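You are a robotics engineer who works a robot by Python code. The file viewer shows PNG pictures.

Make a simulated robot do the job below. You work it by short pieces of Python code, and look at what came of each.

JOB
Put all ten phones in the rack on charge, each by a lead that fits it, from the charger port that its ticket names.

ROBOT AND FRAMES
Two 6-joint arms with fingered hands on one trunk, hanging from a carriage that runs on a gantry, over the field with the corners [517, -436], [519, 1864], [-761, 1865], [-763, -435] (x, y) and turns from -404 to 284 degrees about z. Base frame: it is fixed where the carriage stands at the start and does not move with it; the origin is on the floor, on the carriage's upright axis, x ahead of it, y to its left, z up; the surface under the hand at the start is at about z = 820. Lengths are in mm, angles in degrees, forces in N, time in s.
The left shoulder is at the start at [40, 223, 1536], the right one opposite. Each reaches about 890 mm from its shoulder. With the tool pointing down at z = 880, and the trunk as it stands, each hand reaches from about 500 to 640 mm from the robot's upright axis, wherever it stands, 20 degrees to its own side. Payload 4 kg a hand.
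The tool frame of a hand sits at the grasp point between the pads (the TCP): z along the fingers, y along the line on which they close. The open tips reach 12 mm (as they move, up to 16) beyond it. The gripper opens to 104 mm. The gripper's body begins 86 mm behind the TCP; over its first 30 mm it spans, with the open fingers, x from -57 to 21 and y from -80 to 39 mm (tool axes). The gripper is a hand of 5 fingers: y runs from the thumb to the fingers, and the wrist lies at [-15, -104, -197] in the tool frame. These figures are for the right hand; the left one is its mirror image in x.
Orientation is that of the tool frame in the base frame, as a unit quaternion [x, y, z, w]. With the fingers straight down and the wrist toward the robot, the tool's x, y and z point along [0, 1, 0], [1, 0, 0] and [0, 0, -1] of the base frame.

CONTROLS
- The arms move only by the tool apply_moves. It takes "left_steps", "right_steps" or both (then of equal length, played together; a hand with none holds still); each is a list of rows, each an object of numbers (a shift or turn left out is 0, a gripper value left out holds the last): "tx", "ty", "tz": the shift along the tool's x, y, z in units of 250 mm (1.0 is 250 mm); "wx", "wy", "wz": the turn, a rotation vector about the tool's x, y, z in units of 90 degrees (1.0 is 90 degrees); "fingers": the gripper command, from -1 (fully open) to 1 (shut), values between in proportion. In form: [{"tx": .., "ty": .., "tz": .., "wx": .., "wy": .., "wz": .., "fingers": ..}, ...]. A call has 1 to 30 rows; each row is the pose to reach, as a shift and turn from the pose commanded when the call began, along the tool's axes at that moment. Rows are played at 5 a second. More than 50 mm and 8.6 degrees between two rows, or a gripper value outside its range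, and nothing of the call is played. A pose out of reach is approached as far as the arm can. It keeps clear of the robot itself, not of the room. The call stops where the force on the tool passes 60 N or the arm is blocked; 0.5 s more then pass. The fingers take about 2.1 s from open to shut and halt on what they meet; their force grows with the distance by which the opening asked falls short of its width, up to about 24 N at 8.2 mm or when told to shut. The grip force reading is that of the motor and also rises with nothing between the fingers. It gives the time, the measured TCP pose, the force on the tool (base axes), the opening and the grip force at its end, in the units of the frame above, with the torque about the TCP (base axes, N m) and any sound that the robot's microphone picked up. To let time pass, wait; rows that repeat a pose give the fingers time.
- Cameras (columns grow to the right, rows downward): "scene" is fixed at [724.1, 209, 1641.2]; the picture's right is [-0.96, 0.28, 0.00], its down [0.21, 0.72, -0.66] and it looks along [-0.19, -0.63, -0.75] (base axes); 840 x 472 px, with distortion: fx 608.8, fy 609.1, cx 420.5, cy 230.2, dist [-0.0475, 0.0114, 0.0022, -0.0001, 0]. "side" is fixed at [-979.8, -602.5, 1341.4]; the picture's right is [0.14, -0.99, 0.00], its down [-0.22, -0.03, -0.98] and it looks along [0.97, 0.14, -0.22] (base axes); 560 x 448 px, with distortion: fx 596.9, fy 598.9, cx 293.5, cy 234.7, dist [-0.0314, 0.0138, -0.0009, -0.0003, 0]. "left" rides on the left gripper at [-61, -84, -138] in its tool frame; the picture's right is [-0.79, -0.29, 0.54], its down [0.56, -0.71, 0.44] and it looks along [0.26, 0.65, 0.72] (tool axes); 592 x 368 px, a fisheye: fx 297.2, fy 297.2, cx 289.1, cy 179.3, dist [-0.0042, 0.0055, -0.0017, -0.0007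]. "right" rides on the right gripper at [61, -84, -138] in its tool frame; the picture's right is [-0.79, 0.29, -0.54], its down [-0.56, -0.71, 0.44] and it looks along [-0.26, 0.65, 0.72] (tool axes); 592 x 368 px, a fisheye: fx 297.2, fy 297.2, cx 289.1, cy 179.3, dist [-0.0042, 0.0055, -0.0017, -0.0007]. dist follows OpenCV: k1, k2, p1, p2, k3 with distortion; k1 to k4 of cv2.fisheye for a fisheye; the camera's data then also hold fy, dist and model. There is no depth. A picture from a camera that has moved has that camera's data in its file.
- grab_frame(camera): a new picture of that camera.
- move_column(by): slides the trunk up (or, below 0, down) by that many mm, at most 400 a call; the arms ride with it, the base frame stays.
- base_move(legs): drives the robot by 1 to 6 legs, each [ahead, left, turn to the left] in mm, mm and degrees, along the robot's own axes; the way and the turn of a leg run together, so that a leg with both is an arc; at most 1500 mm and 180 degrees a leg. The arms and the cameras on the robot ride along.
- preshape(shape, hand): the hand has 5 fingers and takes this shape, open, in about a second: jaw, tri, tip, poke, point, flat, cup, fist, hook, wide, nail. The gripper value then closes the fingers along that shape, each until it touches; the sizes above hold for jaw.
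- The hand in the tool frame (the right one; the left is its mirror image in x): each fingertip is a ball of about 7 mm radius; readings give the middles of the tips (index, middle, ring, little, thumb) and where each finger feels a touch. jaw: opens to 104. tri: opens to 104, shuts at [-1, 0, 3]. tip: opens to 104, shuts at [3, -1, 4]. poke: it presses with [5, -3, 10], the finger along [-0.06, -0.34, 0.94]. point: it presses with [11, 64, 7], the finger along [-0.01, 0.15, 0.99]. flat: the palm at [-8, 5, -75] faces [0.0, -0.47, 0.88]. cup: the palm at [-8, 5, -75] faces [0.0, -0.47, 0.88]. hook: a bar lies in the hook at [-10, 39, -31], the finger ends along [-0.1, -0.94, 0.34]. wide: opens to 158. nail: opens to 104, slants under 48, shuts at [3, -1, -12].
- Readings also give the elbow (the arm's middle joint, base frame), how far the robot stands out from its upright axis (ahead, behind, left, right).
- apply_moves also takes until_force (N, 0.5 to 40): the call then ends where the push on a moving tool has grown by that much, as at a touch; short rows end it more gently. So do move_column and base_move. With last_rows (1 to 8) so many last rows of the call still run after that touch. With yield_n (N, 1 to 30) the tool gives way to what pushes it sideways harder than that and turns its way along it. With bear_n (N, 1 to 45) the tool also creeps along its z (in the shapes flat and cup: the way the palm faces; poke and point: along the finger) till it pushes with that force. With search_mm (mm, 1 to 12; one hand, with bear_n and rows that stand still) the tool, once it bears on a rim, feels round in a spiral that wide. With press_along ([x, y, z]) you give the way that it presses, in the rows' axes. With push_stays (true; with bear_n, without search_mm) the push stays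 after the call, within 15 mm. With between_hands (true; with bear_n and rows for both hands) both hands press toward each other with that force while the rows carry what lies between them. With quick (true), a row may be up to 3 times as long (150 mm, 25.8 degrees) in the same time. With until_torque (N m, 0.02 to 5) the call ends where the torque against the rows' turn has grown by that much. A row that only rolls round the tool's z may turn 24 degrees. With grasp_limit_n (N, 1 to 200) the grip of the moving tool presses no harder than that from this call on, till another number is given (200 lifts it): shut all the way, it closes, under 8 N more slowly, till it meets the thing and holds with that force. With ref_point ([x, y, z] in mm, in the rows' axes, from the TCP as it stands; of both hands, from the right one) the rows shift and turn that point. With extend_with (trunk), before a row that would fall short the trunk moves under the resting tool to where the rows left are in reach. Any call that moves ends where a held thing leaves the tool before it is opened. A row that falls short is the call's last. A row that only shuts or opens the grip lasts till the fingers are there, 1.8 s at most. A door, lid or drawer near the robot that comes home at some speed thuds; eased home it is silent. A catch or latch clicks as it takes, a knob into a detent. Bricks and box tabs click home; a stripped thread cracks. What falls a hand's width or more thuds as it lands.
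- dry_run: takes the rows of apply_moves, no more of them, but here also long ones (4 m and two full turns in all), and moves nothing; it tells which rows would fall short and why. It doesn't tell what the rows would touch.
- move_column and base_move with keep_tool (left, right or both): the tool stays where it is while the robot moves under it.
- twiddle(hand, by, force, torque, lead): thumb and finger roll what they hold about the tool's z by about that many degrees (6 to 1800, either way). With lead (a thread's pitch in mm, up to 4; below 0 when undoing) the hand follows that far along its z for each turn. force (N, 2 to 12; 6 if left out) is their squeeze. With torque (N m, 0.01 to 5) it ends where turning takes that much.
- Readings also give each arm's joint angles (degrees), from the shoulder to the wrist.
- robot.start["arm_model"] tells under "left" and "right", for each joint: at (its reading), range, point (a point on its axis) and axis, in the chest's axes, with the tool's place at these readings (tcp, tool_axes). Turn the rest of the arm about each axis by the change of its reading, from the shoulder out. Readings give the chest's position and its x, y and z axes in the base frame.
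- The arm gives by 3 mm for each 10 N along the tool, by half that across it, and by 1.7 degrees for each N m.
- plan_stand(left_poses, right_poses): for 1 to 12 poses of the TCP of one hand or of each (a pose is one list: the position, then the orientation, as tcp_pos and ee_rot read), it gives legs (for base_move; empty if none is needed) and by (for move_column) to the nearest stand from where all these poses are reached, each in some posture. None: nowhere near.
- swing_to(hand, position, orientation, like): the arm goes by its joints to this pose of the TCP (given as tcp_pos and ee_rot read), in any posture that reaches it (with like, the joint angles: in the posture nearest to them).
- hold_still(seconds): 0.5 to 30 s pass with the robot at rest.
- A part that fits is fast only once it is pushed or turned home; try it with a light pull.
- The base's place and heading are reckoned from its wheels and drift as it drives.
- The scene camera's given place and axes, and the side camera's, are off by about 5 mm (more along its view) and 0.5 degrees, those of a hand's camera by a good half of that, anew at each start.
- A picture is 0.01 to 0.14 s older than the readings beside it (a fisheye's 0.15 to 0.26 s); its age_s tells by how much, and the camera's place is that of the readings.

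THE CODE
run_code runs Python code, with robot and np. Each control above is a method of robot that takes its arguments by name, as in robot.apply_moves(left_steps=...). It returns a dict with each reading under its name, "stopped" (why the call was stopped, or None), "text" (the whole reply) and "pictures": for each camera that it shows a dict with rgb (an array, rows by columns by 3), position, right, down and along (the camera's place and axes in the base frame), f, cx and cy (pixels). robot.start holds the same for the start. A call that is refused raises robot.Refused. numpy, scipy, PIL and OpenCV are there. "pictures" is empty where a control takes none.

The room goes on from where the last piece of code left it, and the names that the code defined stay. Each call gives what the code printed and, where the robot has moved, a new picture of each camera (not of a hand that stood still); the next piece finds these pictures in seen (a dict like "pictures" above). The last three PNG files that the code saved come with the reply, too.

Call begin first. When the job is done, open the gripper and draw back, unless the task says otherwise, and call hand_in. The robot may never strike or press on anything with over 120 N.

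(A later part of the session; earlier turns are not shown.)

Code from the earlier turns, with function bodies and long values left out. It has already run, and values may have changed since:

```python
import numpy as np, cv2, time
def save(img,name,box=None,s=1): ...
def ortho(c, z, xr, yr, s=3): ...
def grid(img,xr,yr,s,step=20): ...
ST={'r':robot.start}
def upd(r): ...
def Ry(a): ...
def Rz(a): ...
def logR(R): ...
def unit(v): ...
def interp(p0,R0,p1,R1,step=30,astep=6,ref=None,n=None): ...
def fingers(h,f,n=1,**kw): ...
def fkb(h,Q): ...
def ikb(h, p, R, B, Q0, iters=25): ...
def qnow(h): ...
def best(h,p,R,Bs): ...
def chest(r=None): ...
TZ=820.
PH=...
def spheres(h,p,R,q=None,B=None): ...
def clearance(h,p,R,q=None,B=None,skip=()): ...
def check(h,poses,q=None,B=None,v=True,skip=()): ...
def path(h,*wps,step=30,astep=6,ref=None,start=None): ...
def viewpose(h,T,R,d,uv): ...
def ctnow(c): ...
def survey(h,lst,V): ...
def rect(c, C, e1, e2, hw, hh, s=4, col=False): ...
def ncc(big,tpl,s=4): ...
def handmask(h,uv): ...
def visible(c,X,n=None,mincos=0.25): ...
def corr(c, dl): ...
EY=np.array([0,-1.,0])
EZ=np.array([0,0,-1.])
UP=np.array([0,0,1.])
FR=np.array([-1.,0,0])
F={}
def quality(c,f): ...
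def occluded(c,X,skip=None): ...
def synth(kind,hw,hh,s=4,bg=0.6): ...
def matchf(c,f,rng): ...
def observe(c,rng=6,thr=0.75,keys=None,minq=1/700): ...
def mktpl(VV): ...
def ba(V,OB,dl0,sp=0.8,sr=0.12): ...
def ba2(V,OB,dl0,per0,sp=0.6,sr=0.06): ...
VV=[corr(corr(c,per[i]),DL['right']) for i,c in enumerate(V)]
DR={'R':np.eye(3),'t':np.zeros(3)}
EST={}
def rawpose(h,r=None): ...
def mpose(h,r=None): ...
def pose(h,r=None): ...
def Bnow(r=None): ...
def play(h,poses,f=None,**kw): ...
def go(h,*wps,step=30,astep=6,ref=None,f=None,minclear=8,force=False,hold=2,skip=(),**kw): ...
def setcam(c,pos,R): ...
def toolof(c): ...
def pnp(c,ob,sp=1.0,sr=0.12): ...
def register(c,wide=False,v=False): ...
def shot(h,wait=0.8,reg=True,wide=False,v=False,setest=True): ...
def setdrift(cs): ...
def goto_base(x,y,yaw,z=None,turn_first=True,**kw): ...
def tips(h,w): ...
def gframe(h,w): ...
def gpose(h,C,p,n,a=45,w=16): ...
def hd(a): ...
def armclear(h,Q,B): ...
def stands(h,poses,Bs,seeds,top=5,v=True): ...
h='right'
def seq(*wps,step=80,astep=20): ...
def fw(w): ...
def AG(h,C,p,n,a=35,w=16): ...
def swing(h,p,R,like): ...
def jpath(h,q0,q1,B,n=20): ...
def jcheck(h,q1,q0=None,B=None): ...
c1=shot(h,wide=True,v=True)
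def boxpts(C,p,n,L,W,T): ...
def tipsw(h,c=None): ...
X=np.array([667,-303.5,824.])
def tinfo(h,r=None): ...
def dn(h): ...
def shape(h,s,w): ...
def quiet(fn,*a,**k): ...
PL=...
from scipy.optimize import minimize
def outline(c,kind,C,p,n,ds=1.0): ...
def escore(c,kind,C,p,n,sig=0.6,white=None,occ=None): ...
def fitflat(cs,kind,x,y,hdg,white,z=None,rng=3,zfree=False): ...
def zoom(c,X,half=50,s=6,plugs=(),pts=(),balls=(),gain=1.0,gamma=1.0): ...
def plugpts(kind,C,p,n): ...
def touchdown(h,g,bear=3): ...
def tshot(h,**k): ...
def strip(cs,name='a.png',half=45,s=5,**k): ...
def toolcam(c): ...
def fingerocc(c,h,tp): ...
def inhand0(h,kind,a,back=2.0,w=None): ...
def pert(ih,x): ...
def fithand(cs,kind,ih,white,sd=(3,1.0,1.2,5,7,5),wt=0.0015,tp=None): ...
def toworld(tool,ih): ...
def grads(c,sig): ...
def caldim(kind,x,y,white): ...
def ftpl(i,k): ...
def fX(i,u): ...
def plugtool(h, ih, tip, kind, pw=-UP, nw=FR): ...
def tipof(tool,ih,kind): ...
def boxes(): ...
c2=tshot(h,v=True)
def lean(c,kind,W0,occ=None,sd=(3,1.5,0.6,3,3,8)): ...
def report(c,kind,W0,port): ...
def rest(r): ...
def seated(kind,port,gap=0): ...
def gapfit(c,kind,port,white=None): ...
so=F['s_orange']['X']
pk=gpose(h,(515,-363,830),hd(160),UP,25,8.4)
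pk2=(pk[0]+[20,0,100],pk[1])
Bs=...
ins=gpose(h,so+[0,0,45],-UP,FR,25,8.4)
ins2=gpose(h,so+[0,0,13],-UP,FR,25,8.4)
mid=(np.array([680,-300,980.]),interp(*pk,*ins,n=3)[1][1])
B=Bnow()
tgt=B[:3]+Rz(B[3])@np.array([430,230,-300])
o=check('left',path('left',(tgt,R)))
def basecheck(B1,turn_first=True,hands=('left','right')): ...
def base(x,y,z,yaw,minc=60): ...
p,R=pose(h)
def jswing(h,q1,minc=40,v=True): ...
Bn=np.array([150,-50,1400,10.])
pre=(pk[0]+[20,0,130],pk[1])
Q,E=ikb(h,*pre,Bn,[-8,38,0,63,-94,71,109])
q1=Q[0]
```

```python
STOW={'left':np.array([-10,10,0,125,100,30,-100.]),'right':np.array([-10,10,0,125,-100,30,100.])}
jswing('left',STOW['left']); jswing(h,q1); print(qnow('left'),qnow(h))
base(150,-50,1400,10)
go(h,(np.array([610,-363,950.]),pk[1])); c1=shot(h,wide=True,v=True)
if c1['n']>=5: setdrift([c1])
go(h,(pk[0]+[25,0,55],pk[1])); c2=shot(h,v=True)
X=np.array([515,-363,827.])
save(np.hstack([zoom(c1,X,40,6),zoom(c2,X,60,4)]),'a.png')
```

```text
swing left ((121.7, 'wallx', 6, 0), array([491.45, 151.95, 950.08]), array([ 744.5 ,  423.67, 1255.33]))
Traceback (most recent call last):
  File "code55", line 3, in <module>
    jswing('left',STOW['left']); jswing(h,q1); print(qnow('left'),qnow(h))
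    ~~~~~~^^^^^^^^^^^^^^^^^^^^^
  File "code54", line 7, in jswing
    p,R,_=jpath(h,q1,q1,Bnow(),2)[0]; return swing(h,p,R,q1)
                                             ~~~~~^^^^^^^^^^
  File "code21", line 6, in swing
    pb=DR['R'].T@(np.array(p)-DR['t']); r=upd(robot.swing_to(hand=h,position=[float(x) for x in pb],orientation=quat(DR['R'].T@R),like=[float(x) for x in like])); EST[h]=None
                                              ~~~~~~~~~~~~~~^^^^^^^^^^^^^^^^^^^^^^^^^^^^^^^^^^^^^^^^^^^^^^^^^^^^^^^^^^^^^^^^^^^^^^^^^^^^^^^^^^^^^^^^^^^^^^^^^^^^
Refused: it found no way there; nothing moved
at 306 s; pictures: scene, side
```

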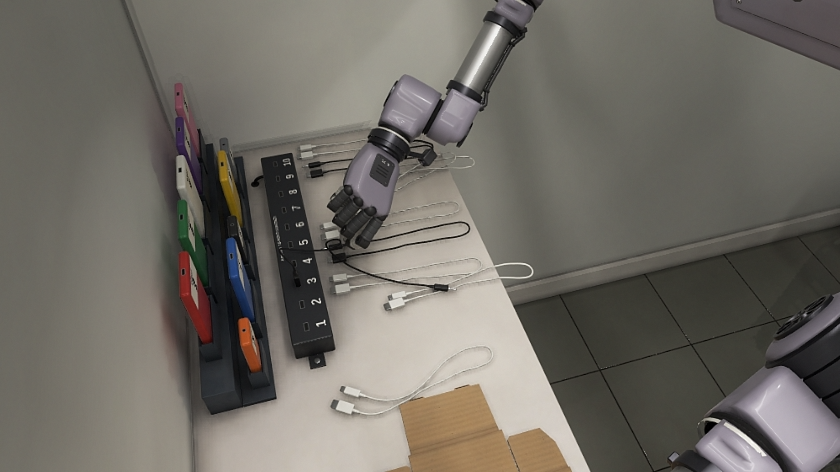

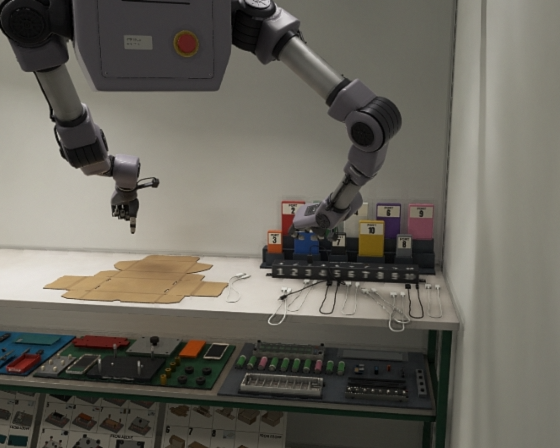

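```python
def jposes(h,qs,step=35,astep=7):
    B=Bnow(); out=[]; q0=qnow(h); p0,R0=pose(h)
    J=[]
    for q1 in qs: J+=jpath(h,q0,q1,B,120)[(1 if J else 0):]; q0=np.array(q1,float)
    dp=p0-J[0][0]; dR=R0@J[0][1].T; last=(p0,R0); ql=J[0][2]
    for i in range(1,len(J)):
        p,R=J[i][0]+dp,dR@J[i][1]
        if i==len(J)-1 or np.linalg.norm(p-last[0])>step or np.linalg.norm(logR(last[1].T@R))>astep-1 or np.abs(J[i][2]-ql).max()>9:
            out.append((p,R)); last=(p,R); ql=J[i][2]
    return out,min(clearance(h,p,R,q,B)+(i,) for i,(p,R,q) in enumerate(J[::4]))
def jgo(h,*qs,minc=40,**k):
    ps,cl=jposes(h,qs,**k); c0=clearance(h,*pose(h),qnow(h),Bnow())[0]
    if cl[0]<min(minc,c0-5): raise RuntimeError('joint path too close %s'%(cl,))
    r=play(h,ps+[ps[-1]]*2); e=qnow(h)-np.array(qs[-1])
    if np.abs(e).max()>6: print('joints off',np.round(qnow(h)),'asked',np.round(qs[-1]),rest(r))
    return r
jgo('left',STOW['left']); jgo(h,q1); print(qnow('left'),qnow(h))
base(150,-50,1400,10)
go(h,(np.array([610,-363,950.]),pk[1])); c1=shot(h,wide=True,v=True)
if c1['n']>=5: setdrift([c1])
go(h,(pk[0]+[25,0,55],pk[1])); c2=shot(h,v=True)
X=np.array([515,-363,827.])
save(np.hstack([zoom(c1,X,40,6),zoom(c2,X,60,4)]),'a.png')
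```

```text
[ -10.6   10.7    0.   125.7  101.1   30.4 -100.6] [-13.1  53.4   0.   84.4 -84.5  71.8 127.6]
base [ 149.64  -48.15 1403.1     9.62] clear 124.2
at 321 s; pictures: scene, right, left, side, a.png
```

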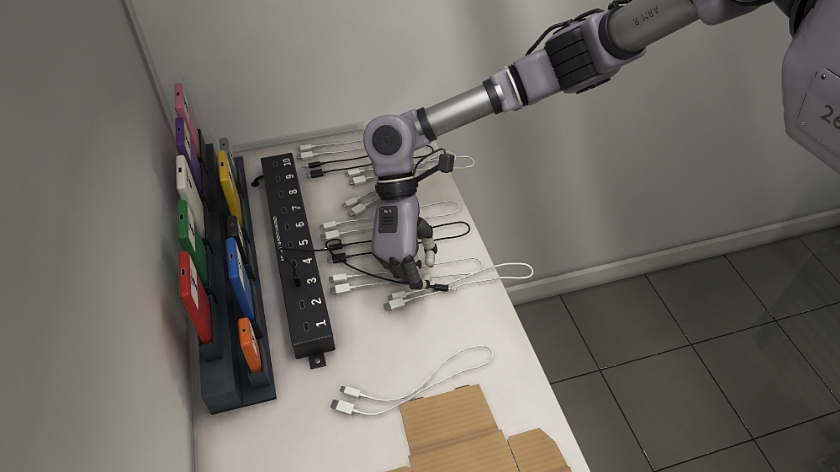

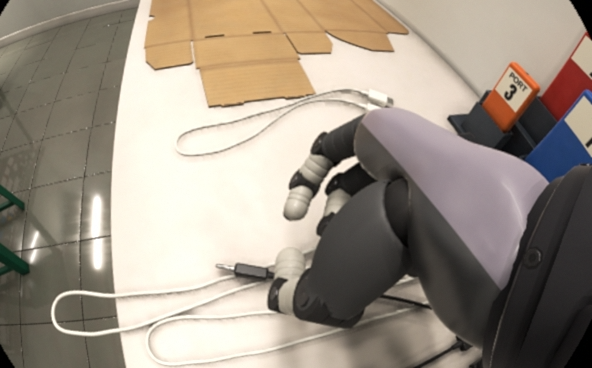

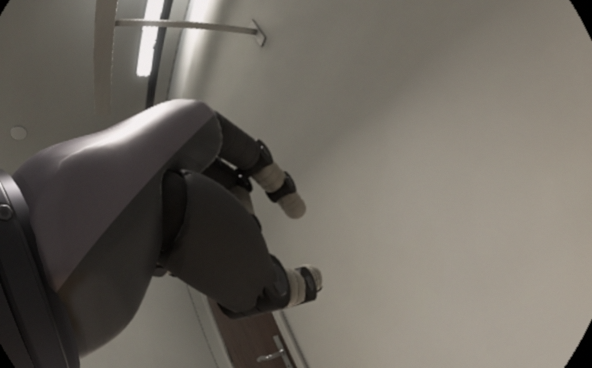

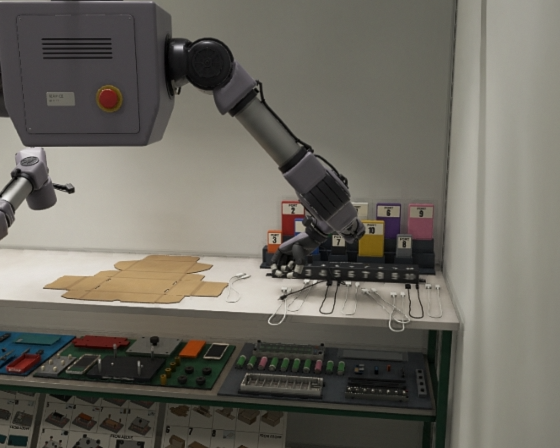

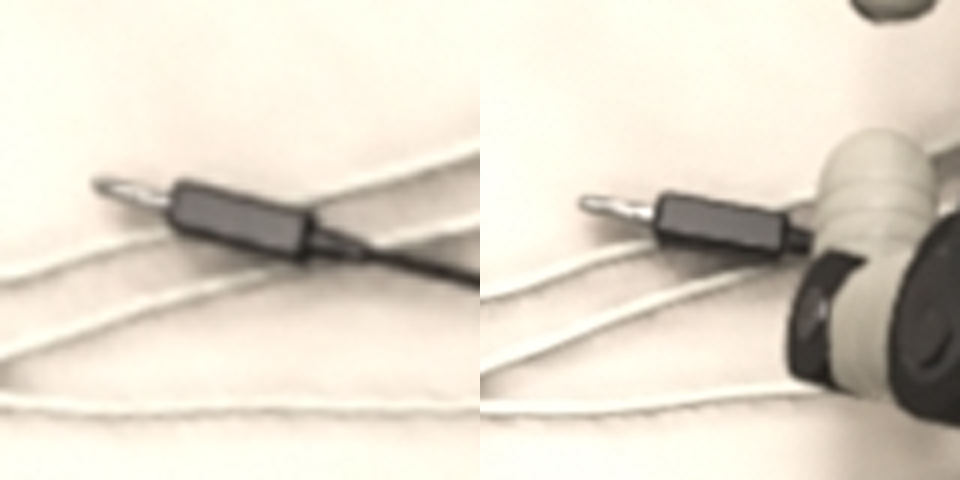

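```python
def recam(c):
    o=setcam(c,DR['R']@c['cal'][0]+DR['t'],DR['R']@c['cal'][1]); return o
def fit6(cs,kind,W0,white,sd=(8,8,5,30,15,20),wt=0.001,coarse=(-3,0,3)):
    sd=np.array(sd,float); occs=[fingerocc(c,c['hand'],c.get('ft',ST['r'][c['hand']+'_fingertips'])) if c.get('hand') else None for c in cs]
    f=lambda x,sig:-np.mean([escore(c,kind,*pert(W0,x),sig,white,o) for c,o in zip(cs,occs)])+wt*np.sum((x/sd)**2)
    v=min([np.array([a_,b_,n_,0,0,c_]) for a_ in coarse for b_ in coarse for n_ in (-3,0,3) for c_ in (-8,0,8)],key=lambda x:f(x,1.5)); st=np.array([1.5,1.5,1.5,15,6,5.])
    for sig in (1.2,0.6,0.6):
        s=minimize(f,v,args=(sig,),method='Nelder-Mead',options=dict(initial_simplex=np.vstack([v,v+np.diag(st)]),xatol=0.05,fatol=1e-5,maxfev=350)); v=s.x; st=st*0.6
    W_=pert(W0,v); print('fit',kind,'C',W_[0],'hdg',round(np.degrees(np.arctan2(W_[1][1],W_[1][0])),1),'pitch',round(np.degrees(np.arcsin(W_[1][2])),1),'roll',round(np.degrees(np.arcsin(np.cross(W_[2],W_[1])[2])),1),'score',round(-s.fun,3))
    return W_
Rr=gpose(h,(0,0,0),-UP,FR,55,8.4)[1]
go(h,(np.array([600,-363,930.]),pk[1]),(np.array([690,-350,950.]),Rr)); cr=shot(h,wide=True,v=True); setdrift([cr]); 
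cv_=viewpose(h,X,Ry(15)@Rr,230,(150,170)); print(cv_[0]); go(h,cv_); c3=shot(h,v=True); sB=shot('scene',0)
cams=[recam(c1),recam(c2),c3,sB]
Wp=fit6(cams,'O',(np.array([515,-363,828.]),hd(160),UP),False)
save(np.hstack([zoom(c,Wp[0],30,6,[('O',*Wp)]) for c in cams]),'a.png')
```

```text
reg n 7 rms 0.06 shift [ 0.45 -0.66 -0.4 ] [ 0.07 -0.09  0.19]
drift yaw 0.21 at work [ 0.76 -0.6   0.  ]
[ 573.52 -412.89  913.78]
fit O C [ 515.65 -361.32  826.  ] hdg 155.5 pitch -2.8 roll 4.3 score 0.464
at 328 s; pictures: scene, right, side, a.png
```

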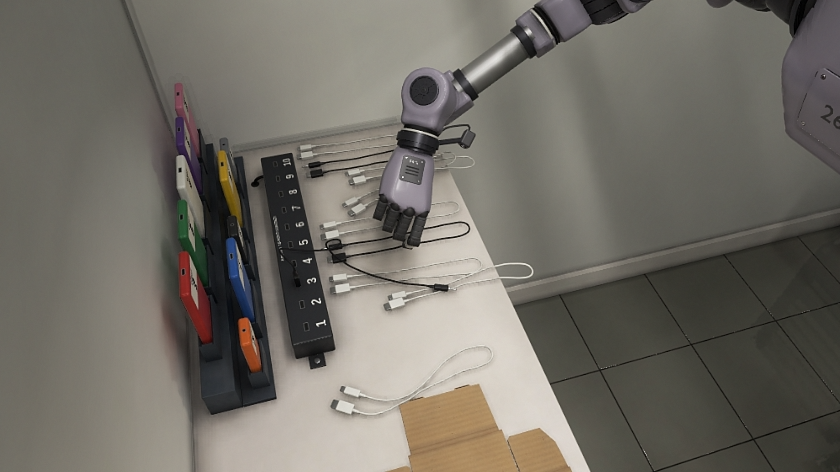

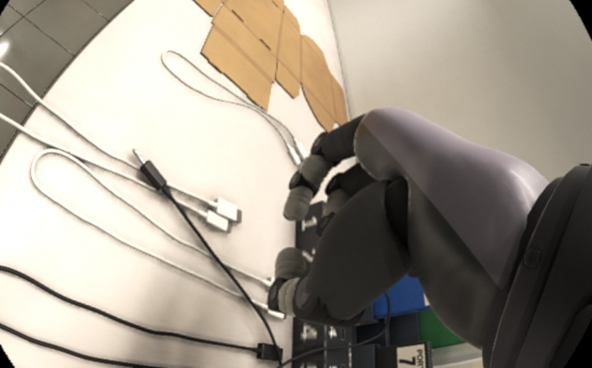

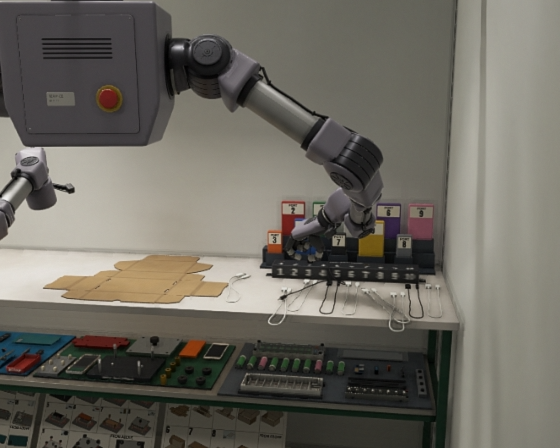

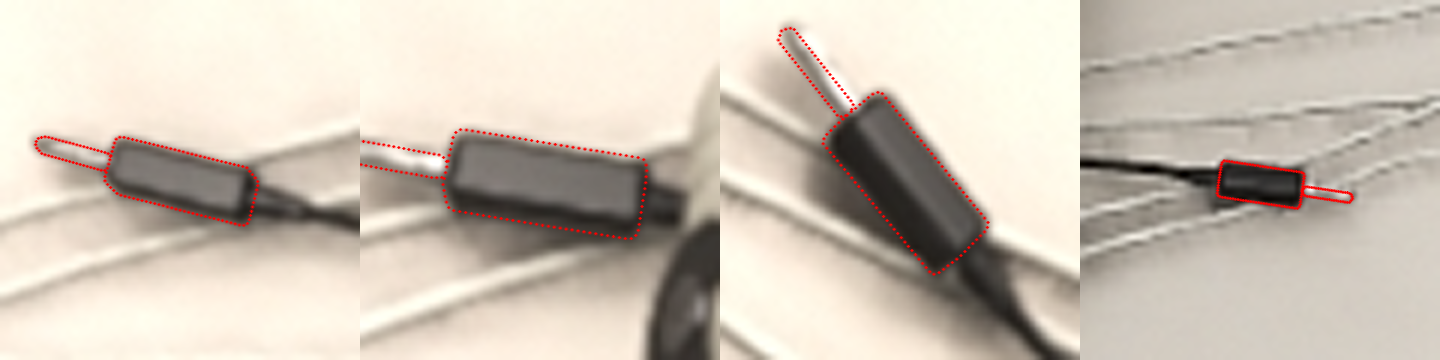

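```python
def flatp(W_): return unit([W_[1][0],W_[1][1],0])
fingers(h,fw(17),2)
g=gpose(h,np.array([*(Wp[0]-1.5*Wp[1])[:2],829.5]),flatp(Wp),UP,22,8.4)
go(h,(g[0]+[10,0,70],g[1])); go(h,(g[0]+[0,0,16],g[1]),minclear=0); c=shot(h); 
Wq=fit6([c],'O',Wp,False,sd=(4,4,0.3,3,2,5)); d=Wq[0]-Wp[0]; print(d, mpose(h)[0]-pose(h)[0])
# pose of the tool as this picture gives it
EST[h]=toolof(c); g=gpose(h,np.array([*(Wq[0]-1.5*Wq[1])[:2],829.5]),flatp(Wq),UP,22,8.4)
go(h,(g[0]+[0,0,10],g[1]),minclear=-2)
quiet(go,h,(g[0]+[0,0,-5],g[1]),step=1.5,until_force=2,minclear=-8); EST[h]=None
upd(robot.apply_moves(right_steps=[{}]*4,bear_n=2,press_along=dn(h))); c2=tshot(h); print(c2['tips'])
strip([c2],half=50,s=6)
```

```text
fit O C [ 515.52 -363.15  826.18] hdg 152.3 pitch -2.5 roll 5.2 score 0.341
[-0.13 -1.83  0.18] [ 0.77 -1.12  0.75]
r w 18.2 g 0.1 F [-0.83, -0.33, 2.46] I [7.1, 15.4, -12.2] T [0.2, -16.1, -13.7] touch [None, None, None, None, [-4.8, -10.0, -6.0]] [] 
[array([ 524.93, -349.38,  828.04]), array([ 508.34, -377.05,  829.08])]
at 339 s; pictures: scene, right, side, a.png
```

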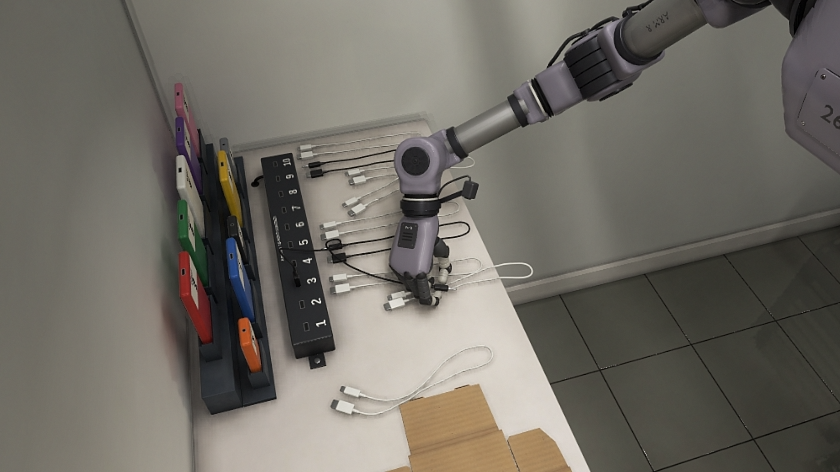

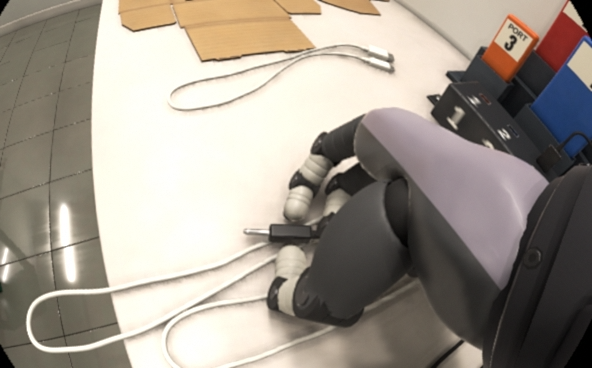

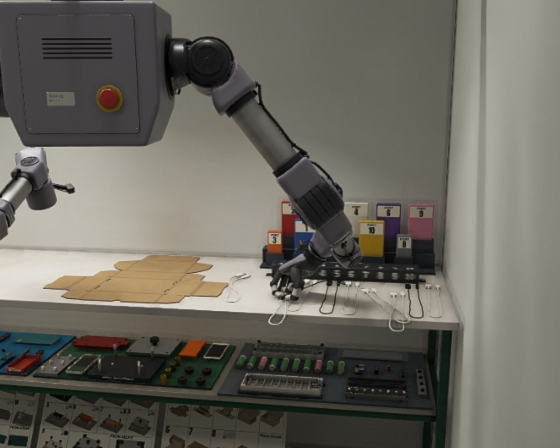

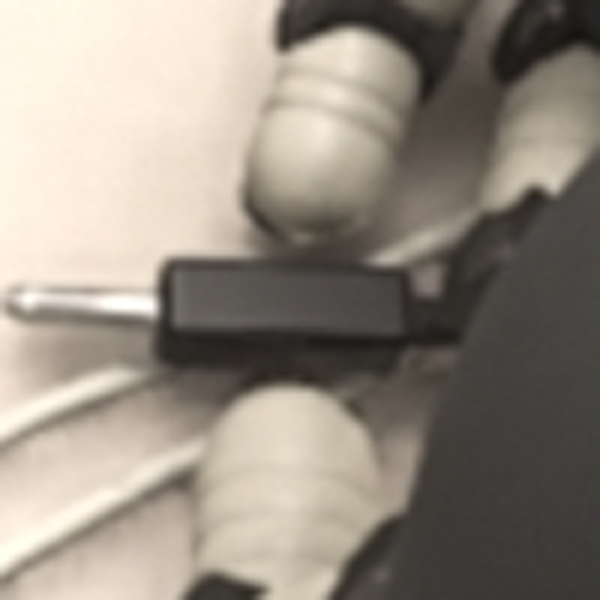

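```python
EST[h]=None; p,R=pose(h); go(h,(p+[0,0,1.3],R),minclear=-8)
fingers(h,1.0,4,grasp_limit_n=6); c3=tshot(h)
p,R=pose(h); go(h,(p+[0,0,22],R),step=5,minclear=-8); c4=tshot(h)
fingers(h,1.0,3,grasp_limit_n=16); c5=tshot(h)
strip([c3,c4,c5],half=50,s=4)
```

```text
r w 3.7 g 6.1 F [-0.22, 0.1, 0.57] I [6.6, 7.2, -11.7] T [1.0, -11.0, -12.8] touch [[5.6, 3.1, -12.5], None, None, None, [2.8, -5.1, -13.2]] [] 
r w 3.5 g 5.9 F [0.2, 0.01, -0.07] I [6.6, 7.2, -11.7] T [-0.1, -10.5, -13.0] touch [[5.1, 2.8, -13.4], None, None, None, [3.0, -5.1, -14.2]] [] 
r w 0.0 g 16.2 F [-0.27, -0.12, 0.24] I [6.0, 2.1, -12.6] T [-0.9, -5.4, -14.6] touch None []
at 346 s; pictures: scene, right, side, a.png
```

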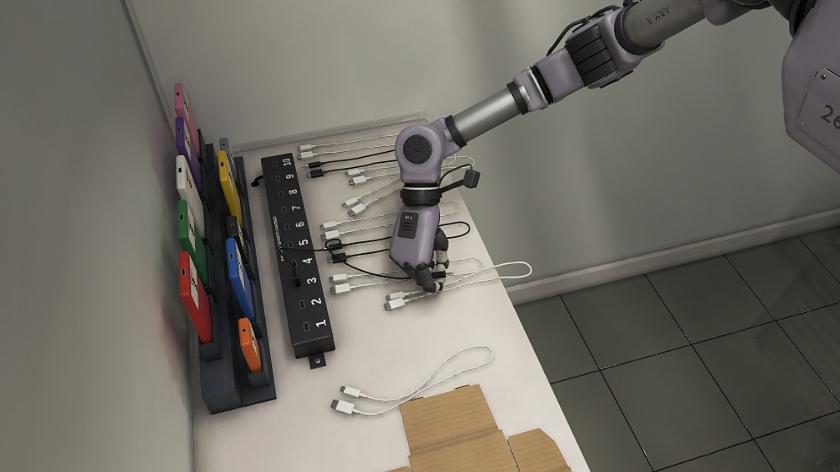

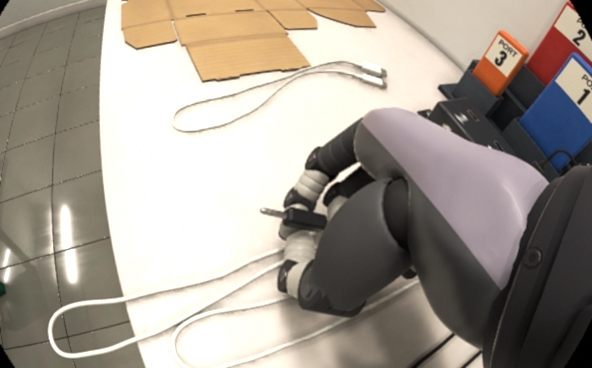

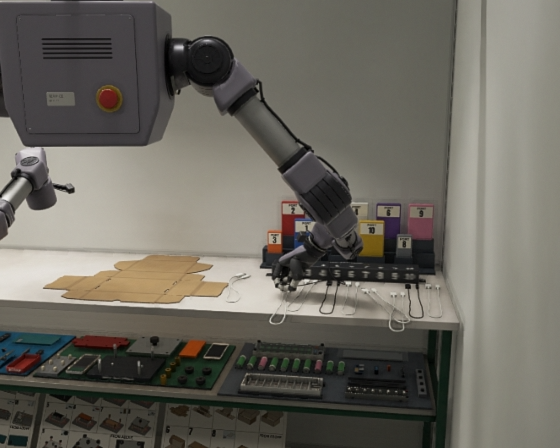

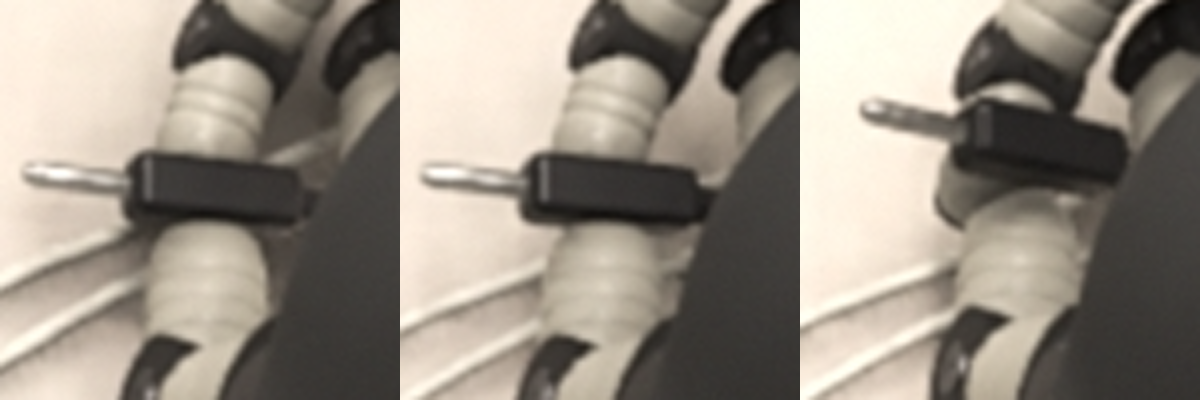

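```python
p,R=pose(h); go(h,(p+[70,55,-8],R),step=10,minclear=-5); tinfo(h)
p,R=pose(h); quiet(go,h,(p+[0,0,-20],R),step=2,until_force=2,minclear=-10); EST[h]=None; c=tshot(h)
fingers(h,fw(20),2); p,R=pose(h); go(h,(p+[0,0,15],R),(p+[22,-10,55],R),step=8,minclear=-10); c2=tshot(h); sB=shot('scene',0)
xr=(480,800);yr=(-540,-200)
save(grid(ortho(sB,824,xr,yr,2.2),xr,yr,2.2,40),'a.png')
```

```text
STOPPED stopped in row 9 (right hand): the held thing left the tool; the commanded pose is now the measured one
r w 0.0 g 15.9 F [0.6, 0.6, -0.3] I [6.0, 2.1, -12.6] T [-0.9, -5.4, -14.6] touch None [] stopped in row 9 (right hand): the held thing left the tool; the commanded pose is now the measured one
r w 0.0 g 16.3 F [-0.85, 0.56, 2.16] I [6.6, 0.7, -13.8] T [-0.7, -5.4, -13.6] touch None [] 
r w 18.8 g 0.0 F [0.13, 0.01, 0.03] I [6.9, 16.3, -11.7] T [0.9, -17.7, -12.9] touch None []
at 356 s; pictures: scene, right, side, a.png
```

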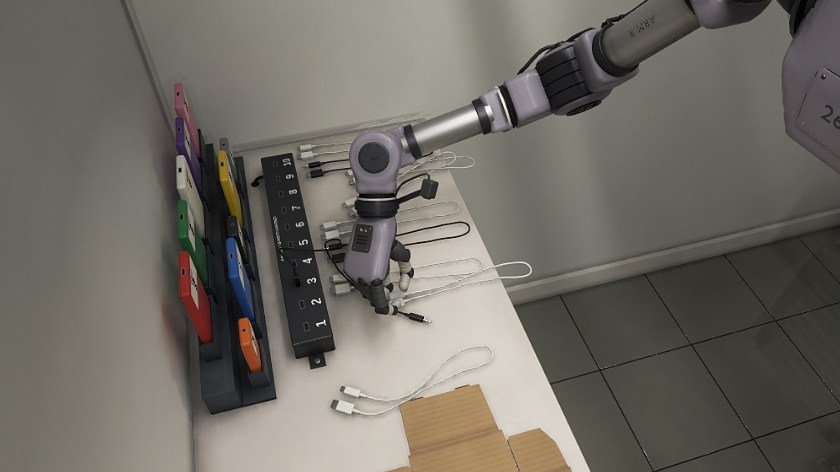

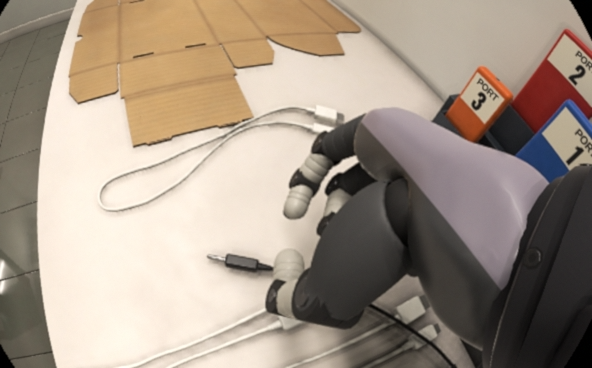

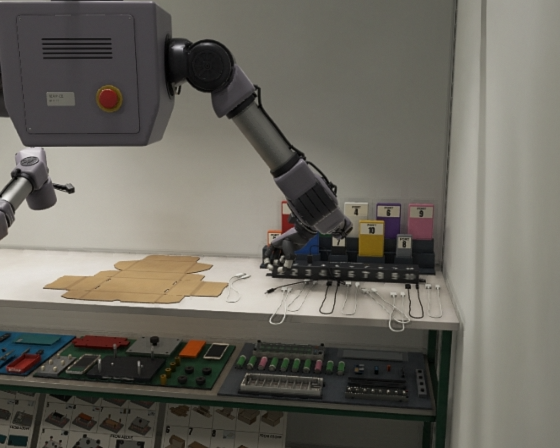

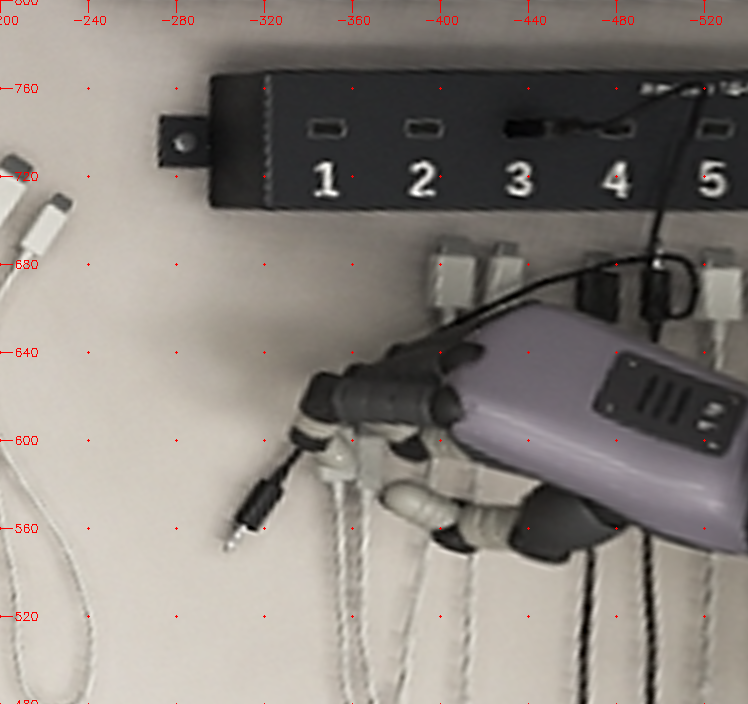

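```python
def locate(h,kind,x,y,hdg,white,a=22,rng=6,extra=()):
    # hover behind and above the plug and fit it as lying flat
    g=gpose(h,(x,y,828.3),hd(hdg),UP,a,PL[kind]['W']); go(h,(g[0]-22*hd(hdg)+[0,0,40],g[1]),minclear=0); c=shot(h)
    if c['n']<3: EST[h]=toolof(c)
    v,sc=fitflat([c]+list(extra),kind,x,y,hdg,white,rng=rng); print('flat',v,round(sc,3),'n',c['n']); c['W']=(kind,np.array([v[0],v[1],TZ+PL[kind]['T']/2]),hd(v[2]),UP)
    return v,c
def nailpick(h,kind,v,a=22,back=1.5,side=0,lim=5,bear=3,lift=22):
    p_=hd(v[2]); g=gpose(h,np.array([v[0],v[1],828.3])-back*p_+side*np.cross(UP,p_),p_,UP,a,PL[kind]['W'])
    go(h,(g[0]+[0,0,22],g[1]),minclear=-2); go(h,(g[0]+[0,0,11],g[1]),minclear=-2); c=shot(h)
    go(h,(g[0]+[0,0,10],g[1]),minclear=-2)
    quiet(go,h,(g[0]+[0,0,-5],g[1]),step=1.5,until_force=2.5,minclear=-9); EST[h]=None
    upd(robot.apply_moves(**{h+'_steps':[{}]*5},bear_n=bear,press_along=dn(h))); c2=tshot(h); print(' tips',c2['tips'],c2['n'])
    if np.mean(c2['tips'],0)[2]>830.6: print('NOT DOWN'); return [c2]
    upd(robot.apply_moves(**{h+'_steps':[{'fingers':1.0}]*3},bear_n=bear,press_along=dn(h),grasp_limit_n=lim)); EST[h]=None
    c3=tshot(h); p,R=pose(h); go(h,(p+[0,0,lift],R),step=5,minclear=-9); c4=tshot(h)
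    return [c2,c3,c4]
v,c=locate(h,'O',571,-318,145,False)
save(zoom(c,c['W'][1],40,5,[c['W']]),'b.png')
cs=nailpick(h,'O',v); strip(cs,half=45,s=4)
```

```text
flat [ 569.11 -317.36  146.03] 0.482 n 0
r w 21.0 g 0.0 F [0.23, -0.89, 3.27] I [6.4, 17.3, -11.8] T [0.7, -17.1, -12.7] touch [None, None, None, None, [-4.2, -10.5, -5.1]] [] 
 tips [array([ 584.88, -305.06,  827.71]), array([ 562.17, -331.52,  828.77])] 0
r w 5.2 g 4.9 F [-0.74, 0.29, 3.66] I [5.5, 5.8, -11.6] T [1.1, -11.5, -13.6] touch [[5.3, 2.4, -12.6], None, None, None, [0.6, -6.8, -9.7]] [] 
r w 4.6 g 3.3 F [0.0, 0.1, 0.03] I [5.5, 5.8, -11.6] T [0.0, -13.3, -13.3] touch [[5.2, 1.2, -13.1], None, None, None, [2.4, -6.6, -12.5]] []
at 371 s; pictures: scene, right, side, b.png, a.png
```

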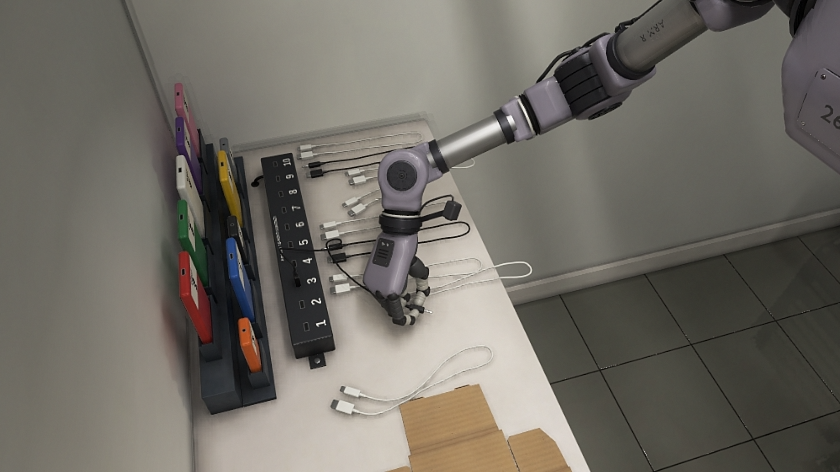

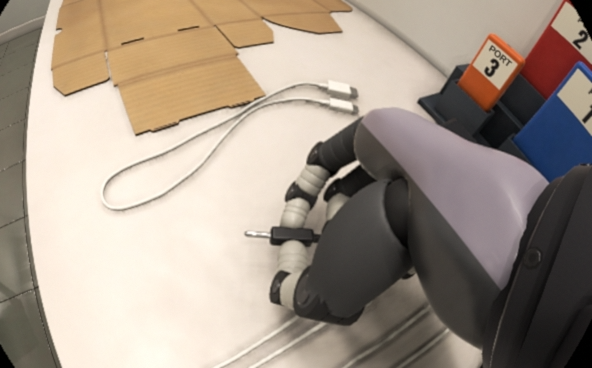

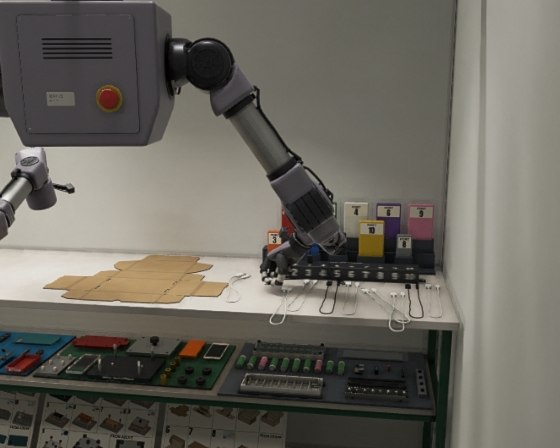

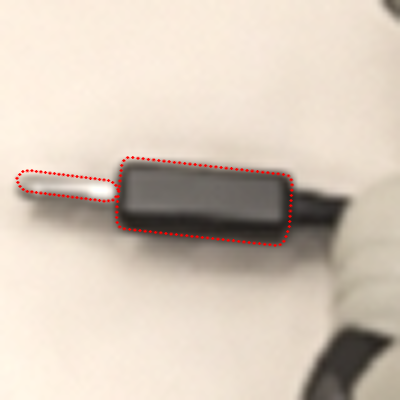

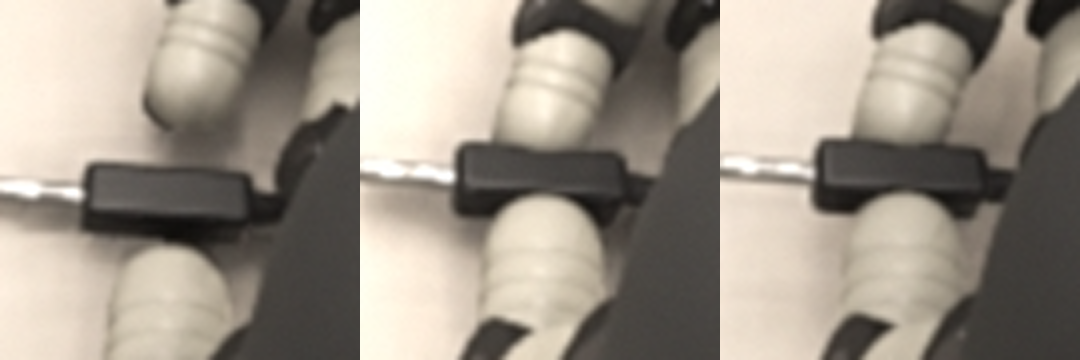

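```python
fingers(h,1.0,3,grasp_limit_n=8); c5=tshot(h)
ih0=inhand0(h,'O',22,1.5); ih0=pert(ih0,np.array([0,1.5,2.5,0,0,0]))
x,s_=fithand([c5],'O',ih0,False,sd=(3,1.0,2,5,9,5)); print(x,s_); ih=pert(ih0,x)
ins=plugtool(h,ih,so+[-90,0,25],'O',nw=Rz(-10)@FR)
p,R=pose(h); mid=(np.array([620,-310,910.]),interp(p,R,*ins,n=3)[0][1])
check(h,path(h,mid,ins))
go(h,mid); c6=tshot(h); go(h,ins); c7=tshot(h,v=True)
for c in (c6,c7): print(fithand([c],'O',ih0,False,sd=(3,1.0,2,5,9,5)))
sB=shot('scene',0); W_=toworld(toolof(c7),ih)
save(np.hstack([zoom(toolcam(c),ih[0]+6*ih[1],40,4,[('O',*ih)]) for c in (c5,c6,c7)]+[zoom(sB,W_[0],20,8,[('O',*W_)],gamma=0.7)]),'a.png')
```

```text
r w 4.2 g 3.3 F [0.1, 0.04, -0.14] I [6.0, 6.5, -11.3] T [1.2, -11.9, -12.8] touch [[5.2, 1.9, -12.4], None, None, None, [1.9, -5.8, -12.1]] [] 
[-1.37 -0.44 -0.41  0.92  1.83  0.04] 0.3018400054566838
{'n': 17, 'bad': None, 'margin': 45, 'jump': 15, 'clear': (42.1, 'table', 10, 0), 'q': array([ -8.,  22.,   0.,  86., -62.,  21.,  18.])}
r w 4.2 g 3.6 F [0.01, -0.15, -0.21] I [6.0, 6.5, -11.3] T [1.2, -11.9, -12.8] touch [[5.5, 2.2, -12.3], None, None, None, [1.7, -6.5, -12.5]] [] 
reg n 5 rms 0.16 shift [-0.88  0.4  -0.44] [ 0.06 -0.16 -0.09]
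r w 4.8 g 3.5 F [0.52, 0.1, -0.04] I [6.0, 6.5, -11.3] T [1.3, -11.7, -13.8] touch [[4.4, 1.9, -13.3], None, None, None, [3.5, -6.0, -13.4]] [] 
(array([-1.15, -0.04,  0.37,  0.16,  2.78,  2.42]), np.float64(0.3280380822241488))
(array([-1.05, -0.21, -0.03, -0.2 ,  1.59, -0.06]), np.float64(0.3476084562420532))
at 378 s; pictures: scene, right, side, a.png
```

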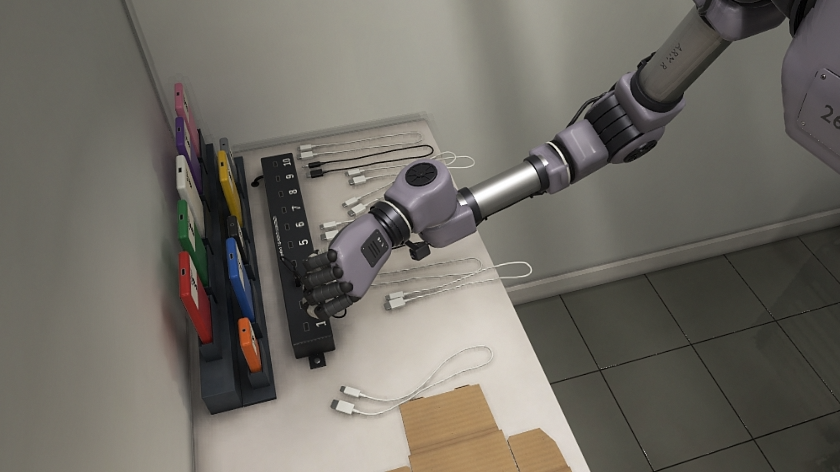

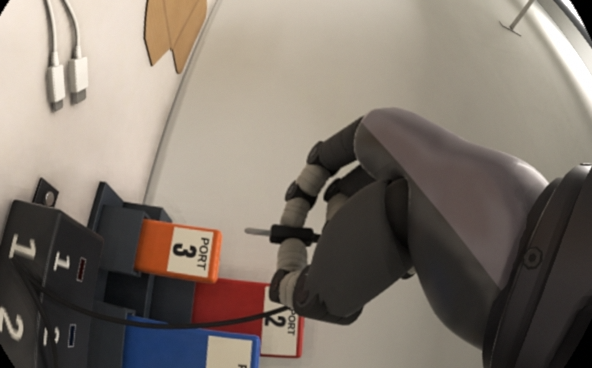

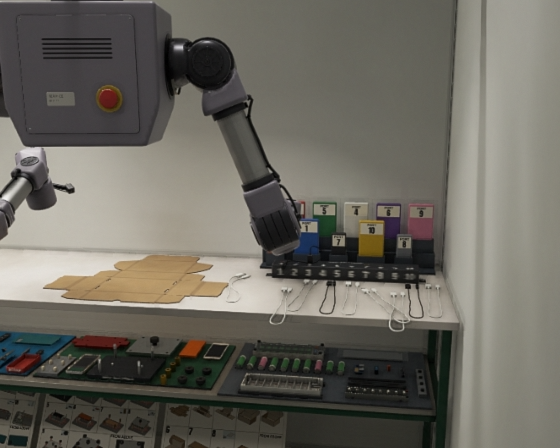

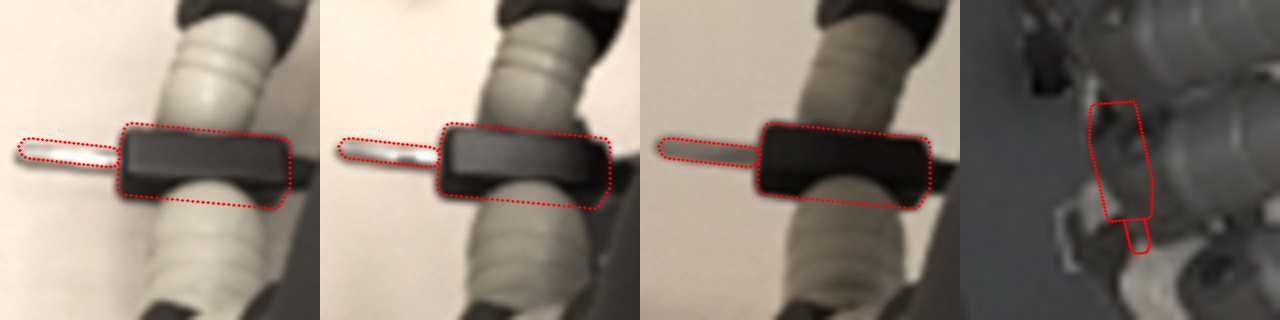

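```python
def rshot(h,**k):
    c=shot(h,**k)
    if c['n']<3:
        c2,n=register(c,wide=True)
        if n>=3: c=c2; c['n']=n
    if c['n']>=3: EST[h]=toolof(c)
    c['tips']=tipsw(h,c); c['ft']=ST['r'][h+'_fingertips']; return c
def align(h,kind,ih,tip,nw=FR,pw=-UP,n=3,tol=0.45,minclear=-3):
    for i in range(n):
        go(h,plugtool(h,ih,tip,kind,pw,nw),step=10,minclear=minclear); c=rshot(h); e=tipof(toolof(c),ih,kind)-tip
        if np.linalg.norm(e[:2])<tol or c['n']<3: break
    print(' align err',e,'n',c['n'],'tries',i+1); return c
def probe(h,kind,ih,sock,nw=FR,off=(0,0,0),bear=2.5,maxd=12,pw=-UP):
    c=align(h,kind,ih,sock+np.array(off)+[0,0,3],nw,pw); p,R=pose(h)
    r=quiet(go,h,(p+[0,0,-3-maxd],R),step=1,until_force=1.5,minclear=-12); EST[h]=None; s1=rest(r)
    r=upd(robot.apply_moves(**{h+'_steps':[{}]*6},bear_n=bear,press_along=dn(h))); c2=rshot(h); e=tipof(toolof(c2),ih,kind)-sock
    print(' probe',np.array(off),'->',e,'n',c2['n'],[s for s in s1+rest(r) if 'heard' in s]); tinfo(h); return c,c2,e
x=np.array([-1.15,-0.2,0,0,2,0.3]); ih=pert(ih0,x); nw=Rz(-10)@FR
go(h,plugtool(h,ih,so+[0,0,20],'O',nw=nw),step=15); c=rshot(h,v=True); x,s_=fithand([c,c7],'O',ih0,False,sd=(3,1.0,2,5,9,5)); print(x); ih=pert(ih0,x)
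ca,cb,e=probe(h,'O',ih,so,nw)
save(np.hstack([zoom(cc,so+[0,0,12],45,5,[('O',*toworld(toolof(cc),ih))],[so],gamma=0.8) for cc in (ca,cb)]),'a.png')
```

```text
[-1.07  0.31  1.08 -0.39 -0.62  1.18]
 align err [0.15 2.23 1.12] n 0 tries 1
 probe [0 0 0] -> [-0.18 -0.93 -4.04] n 0 []
r w 3.8 g 8.2 F [0.15, 0.27, 2.37] I [6.6, 6.2, -12.6] T [1.3, -11.7, -13.8] touch [[5.1, 1.7, -13.2], None, None, None, [1.9, -6.3, -13.1]] []
at 388 s; pictures: scene, right, side, a.png
```

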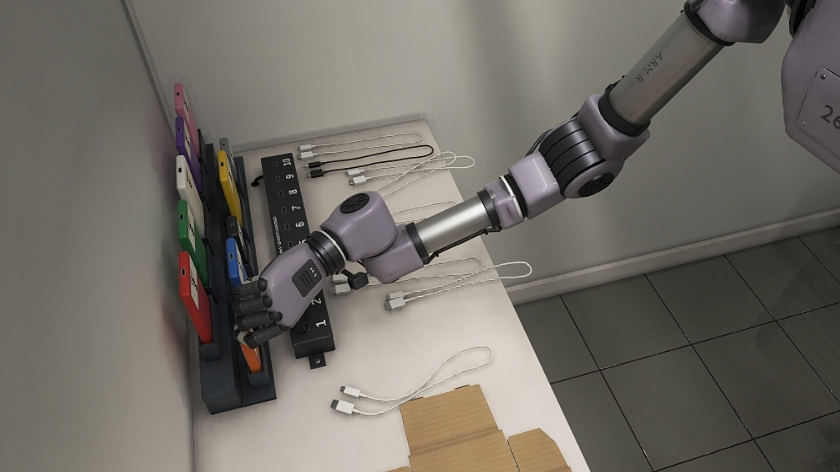

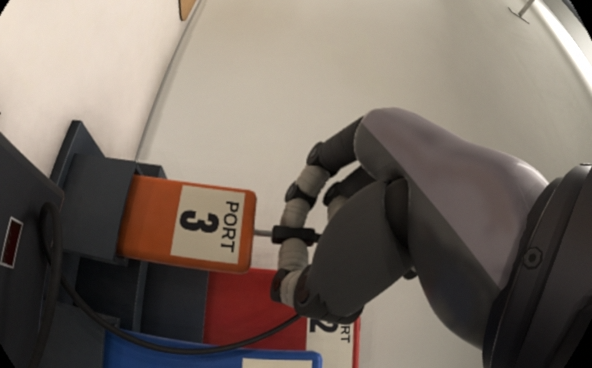

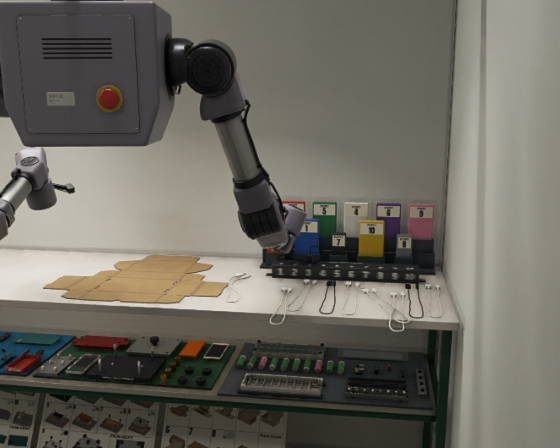

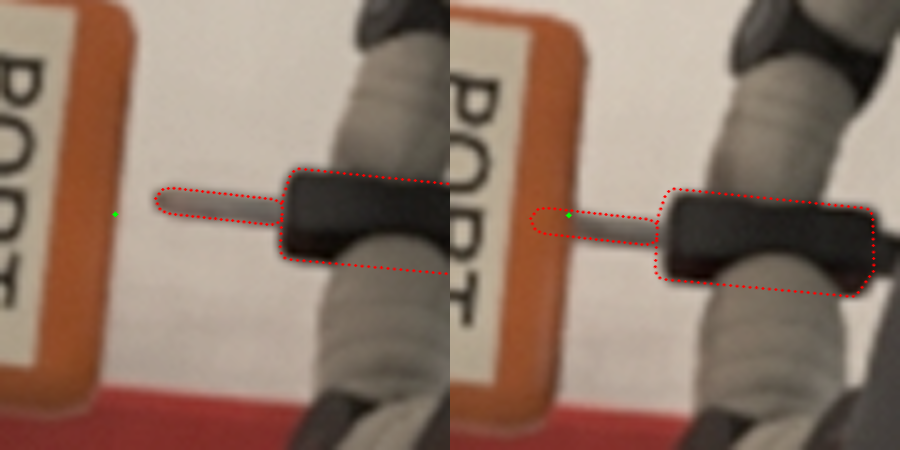

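```python
ims=[]
for k in PH:
    f=F['t_'+k]; w=PH[k][3]; X=f['X'].copy(); X[1]=F['s_'+k]['X'][1]; X[2]=PH[k][2]-26
    vs=[c for c in VV if all(visible(c,X+[0,a_*(w-4),b_*20],FR) and not occluded(c,X+[0,a_*(w-4),b_*20],k) for a_ in (-1,1) for b_ in (-1,1))]
    c=max(vs,key=lambda c:quality(c,f)); F['t_'+k]['cam']=VV.index(c) if False else [i for i,cc in enumerate(VV) if cc is c][0]
    ims.append(rect(c,X,EY,EZ,40,30,3,True)); print(k,f['X'],F['t_'+k]['cam'],round(1/quality(c,f)))
save(np.vstack([np.hstack(ims[:5]),np.hstack(ims[5:])]),'b.png')
r=upd(robot.apply_moves(right_steps=[{}]*12,bear_n=6,press_along=dn(h),grasp_limit_n=10)); print(rest(r)); EST[h]=None; c=tshot(h); print(tipof(toolof(c),ih,'O')-so)
save(zoom(c,so+[0,0,12],45,5,[('O',*toworld(toolof(c),ih))],[so],gamma=0.8),'a.png')
```

```text
orange [ 812.93 -287.69  914.33] 15 315
blue [ 813.52 -388.23  957.28] 11 623
black [ 812.64 -489.93  916.56] 1 303
yellow [ 813.35 -587.59  956.73] 3 726
grey [ 812.15 -687.77  917.07] 2 391
red [ 868.51 -334.76 1000.04] 6 507
green [ 868.26 -440.35  999.08] 5 547
white [ 868.07 -539.32  999.7 ] 4 455
purple [ 867.86 -639.32 1001.38] 3 452
pink [ 867.5  -740.03 1001.63] 3 624
[]
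r w 3.2 g 9.6 F [0.01, 0.93, 5.27] I [6.6, 6.2, -12.6] T [0.2, -11.1, -14.5] touch [[5.0, 3.0, -12.3], None, None, None, [1.5, -5.9, -12.6]] [] 
[ 0.74 -0.34 -8.22]
at 391 s; pictures: scene, right, side, b.png, a.png
```

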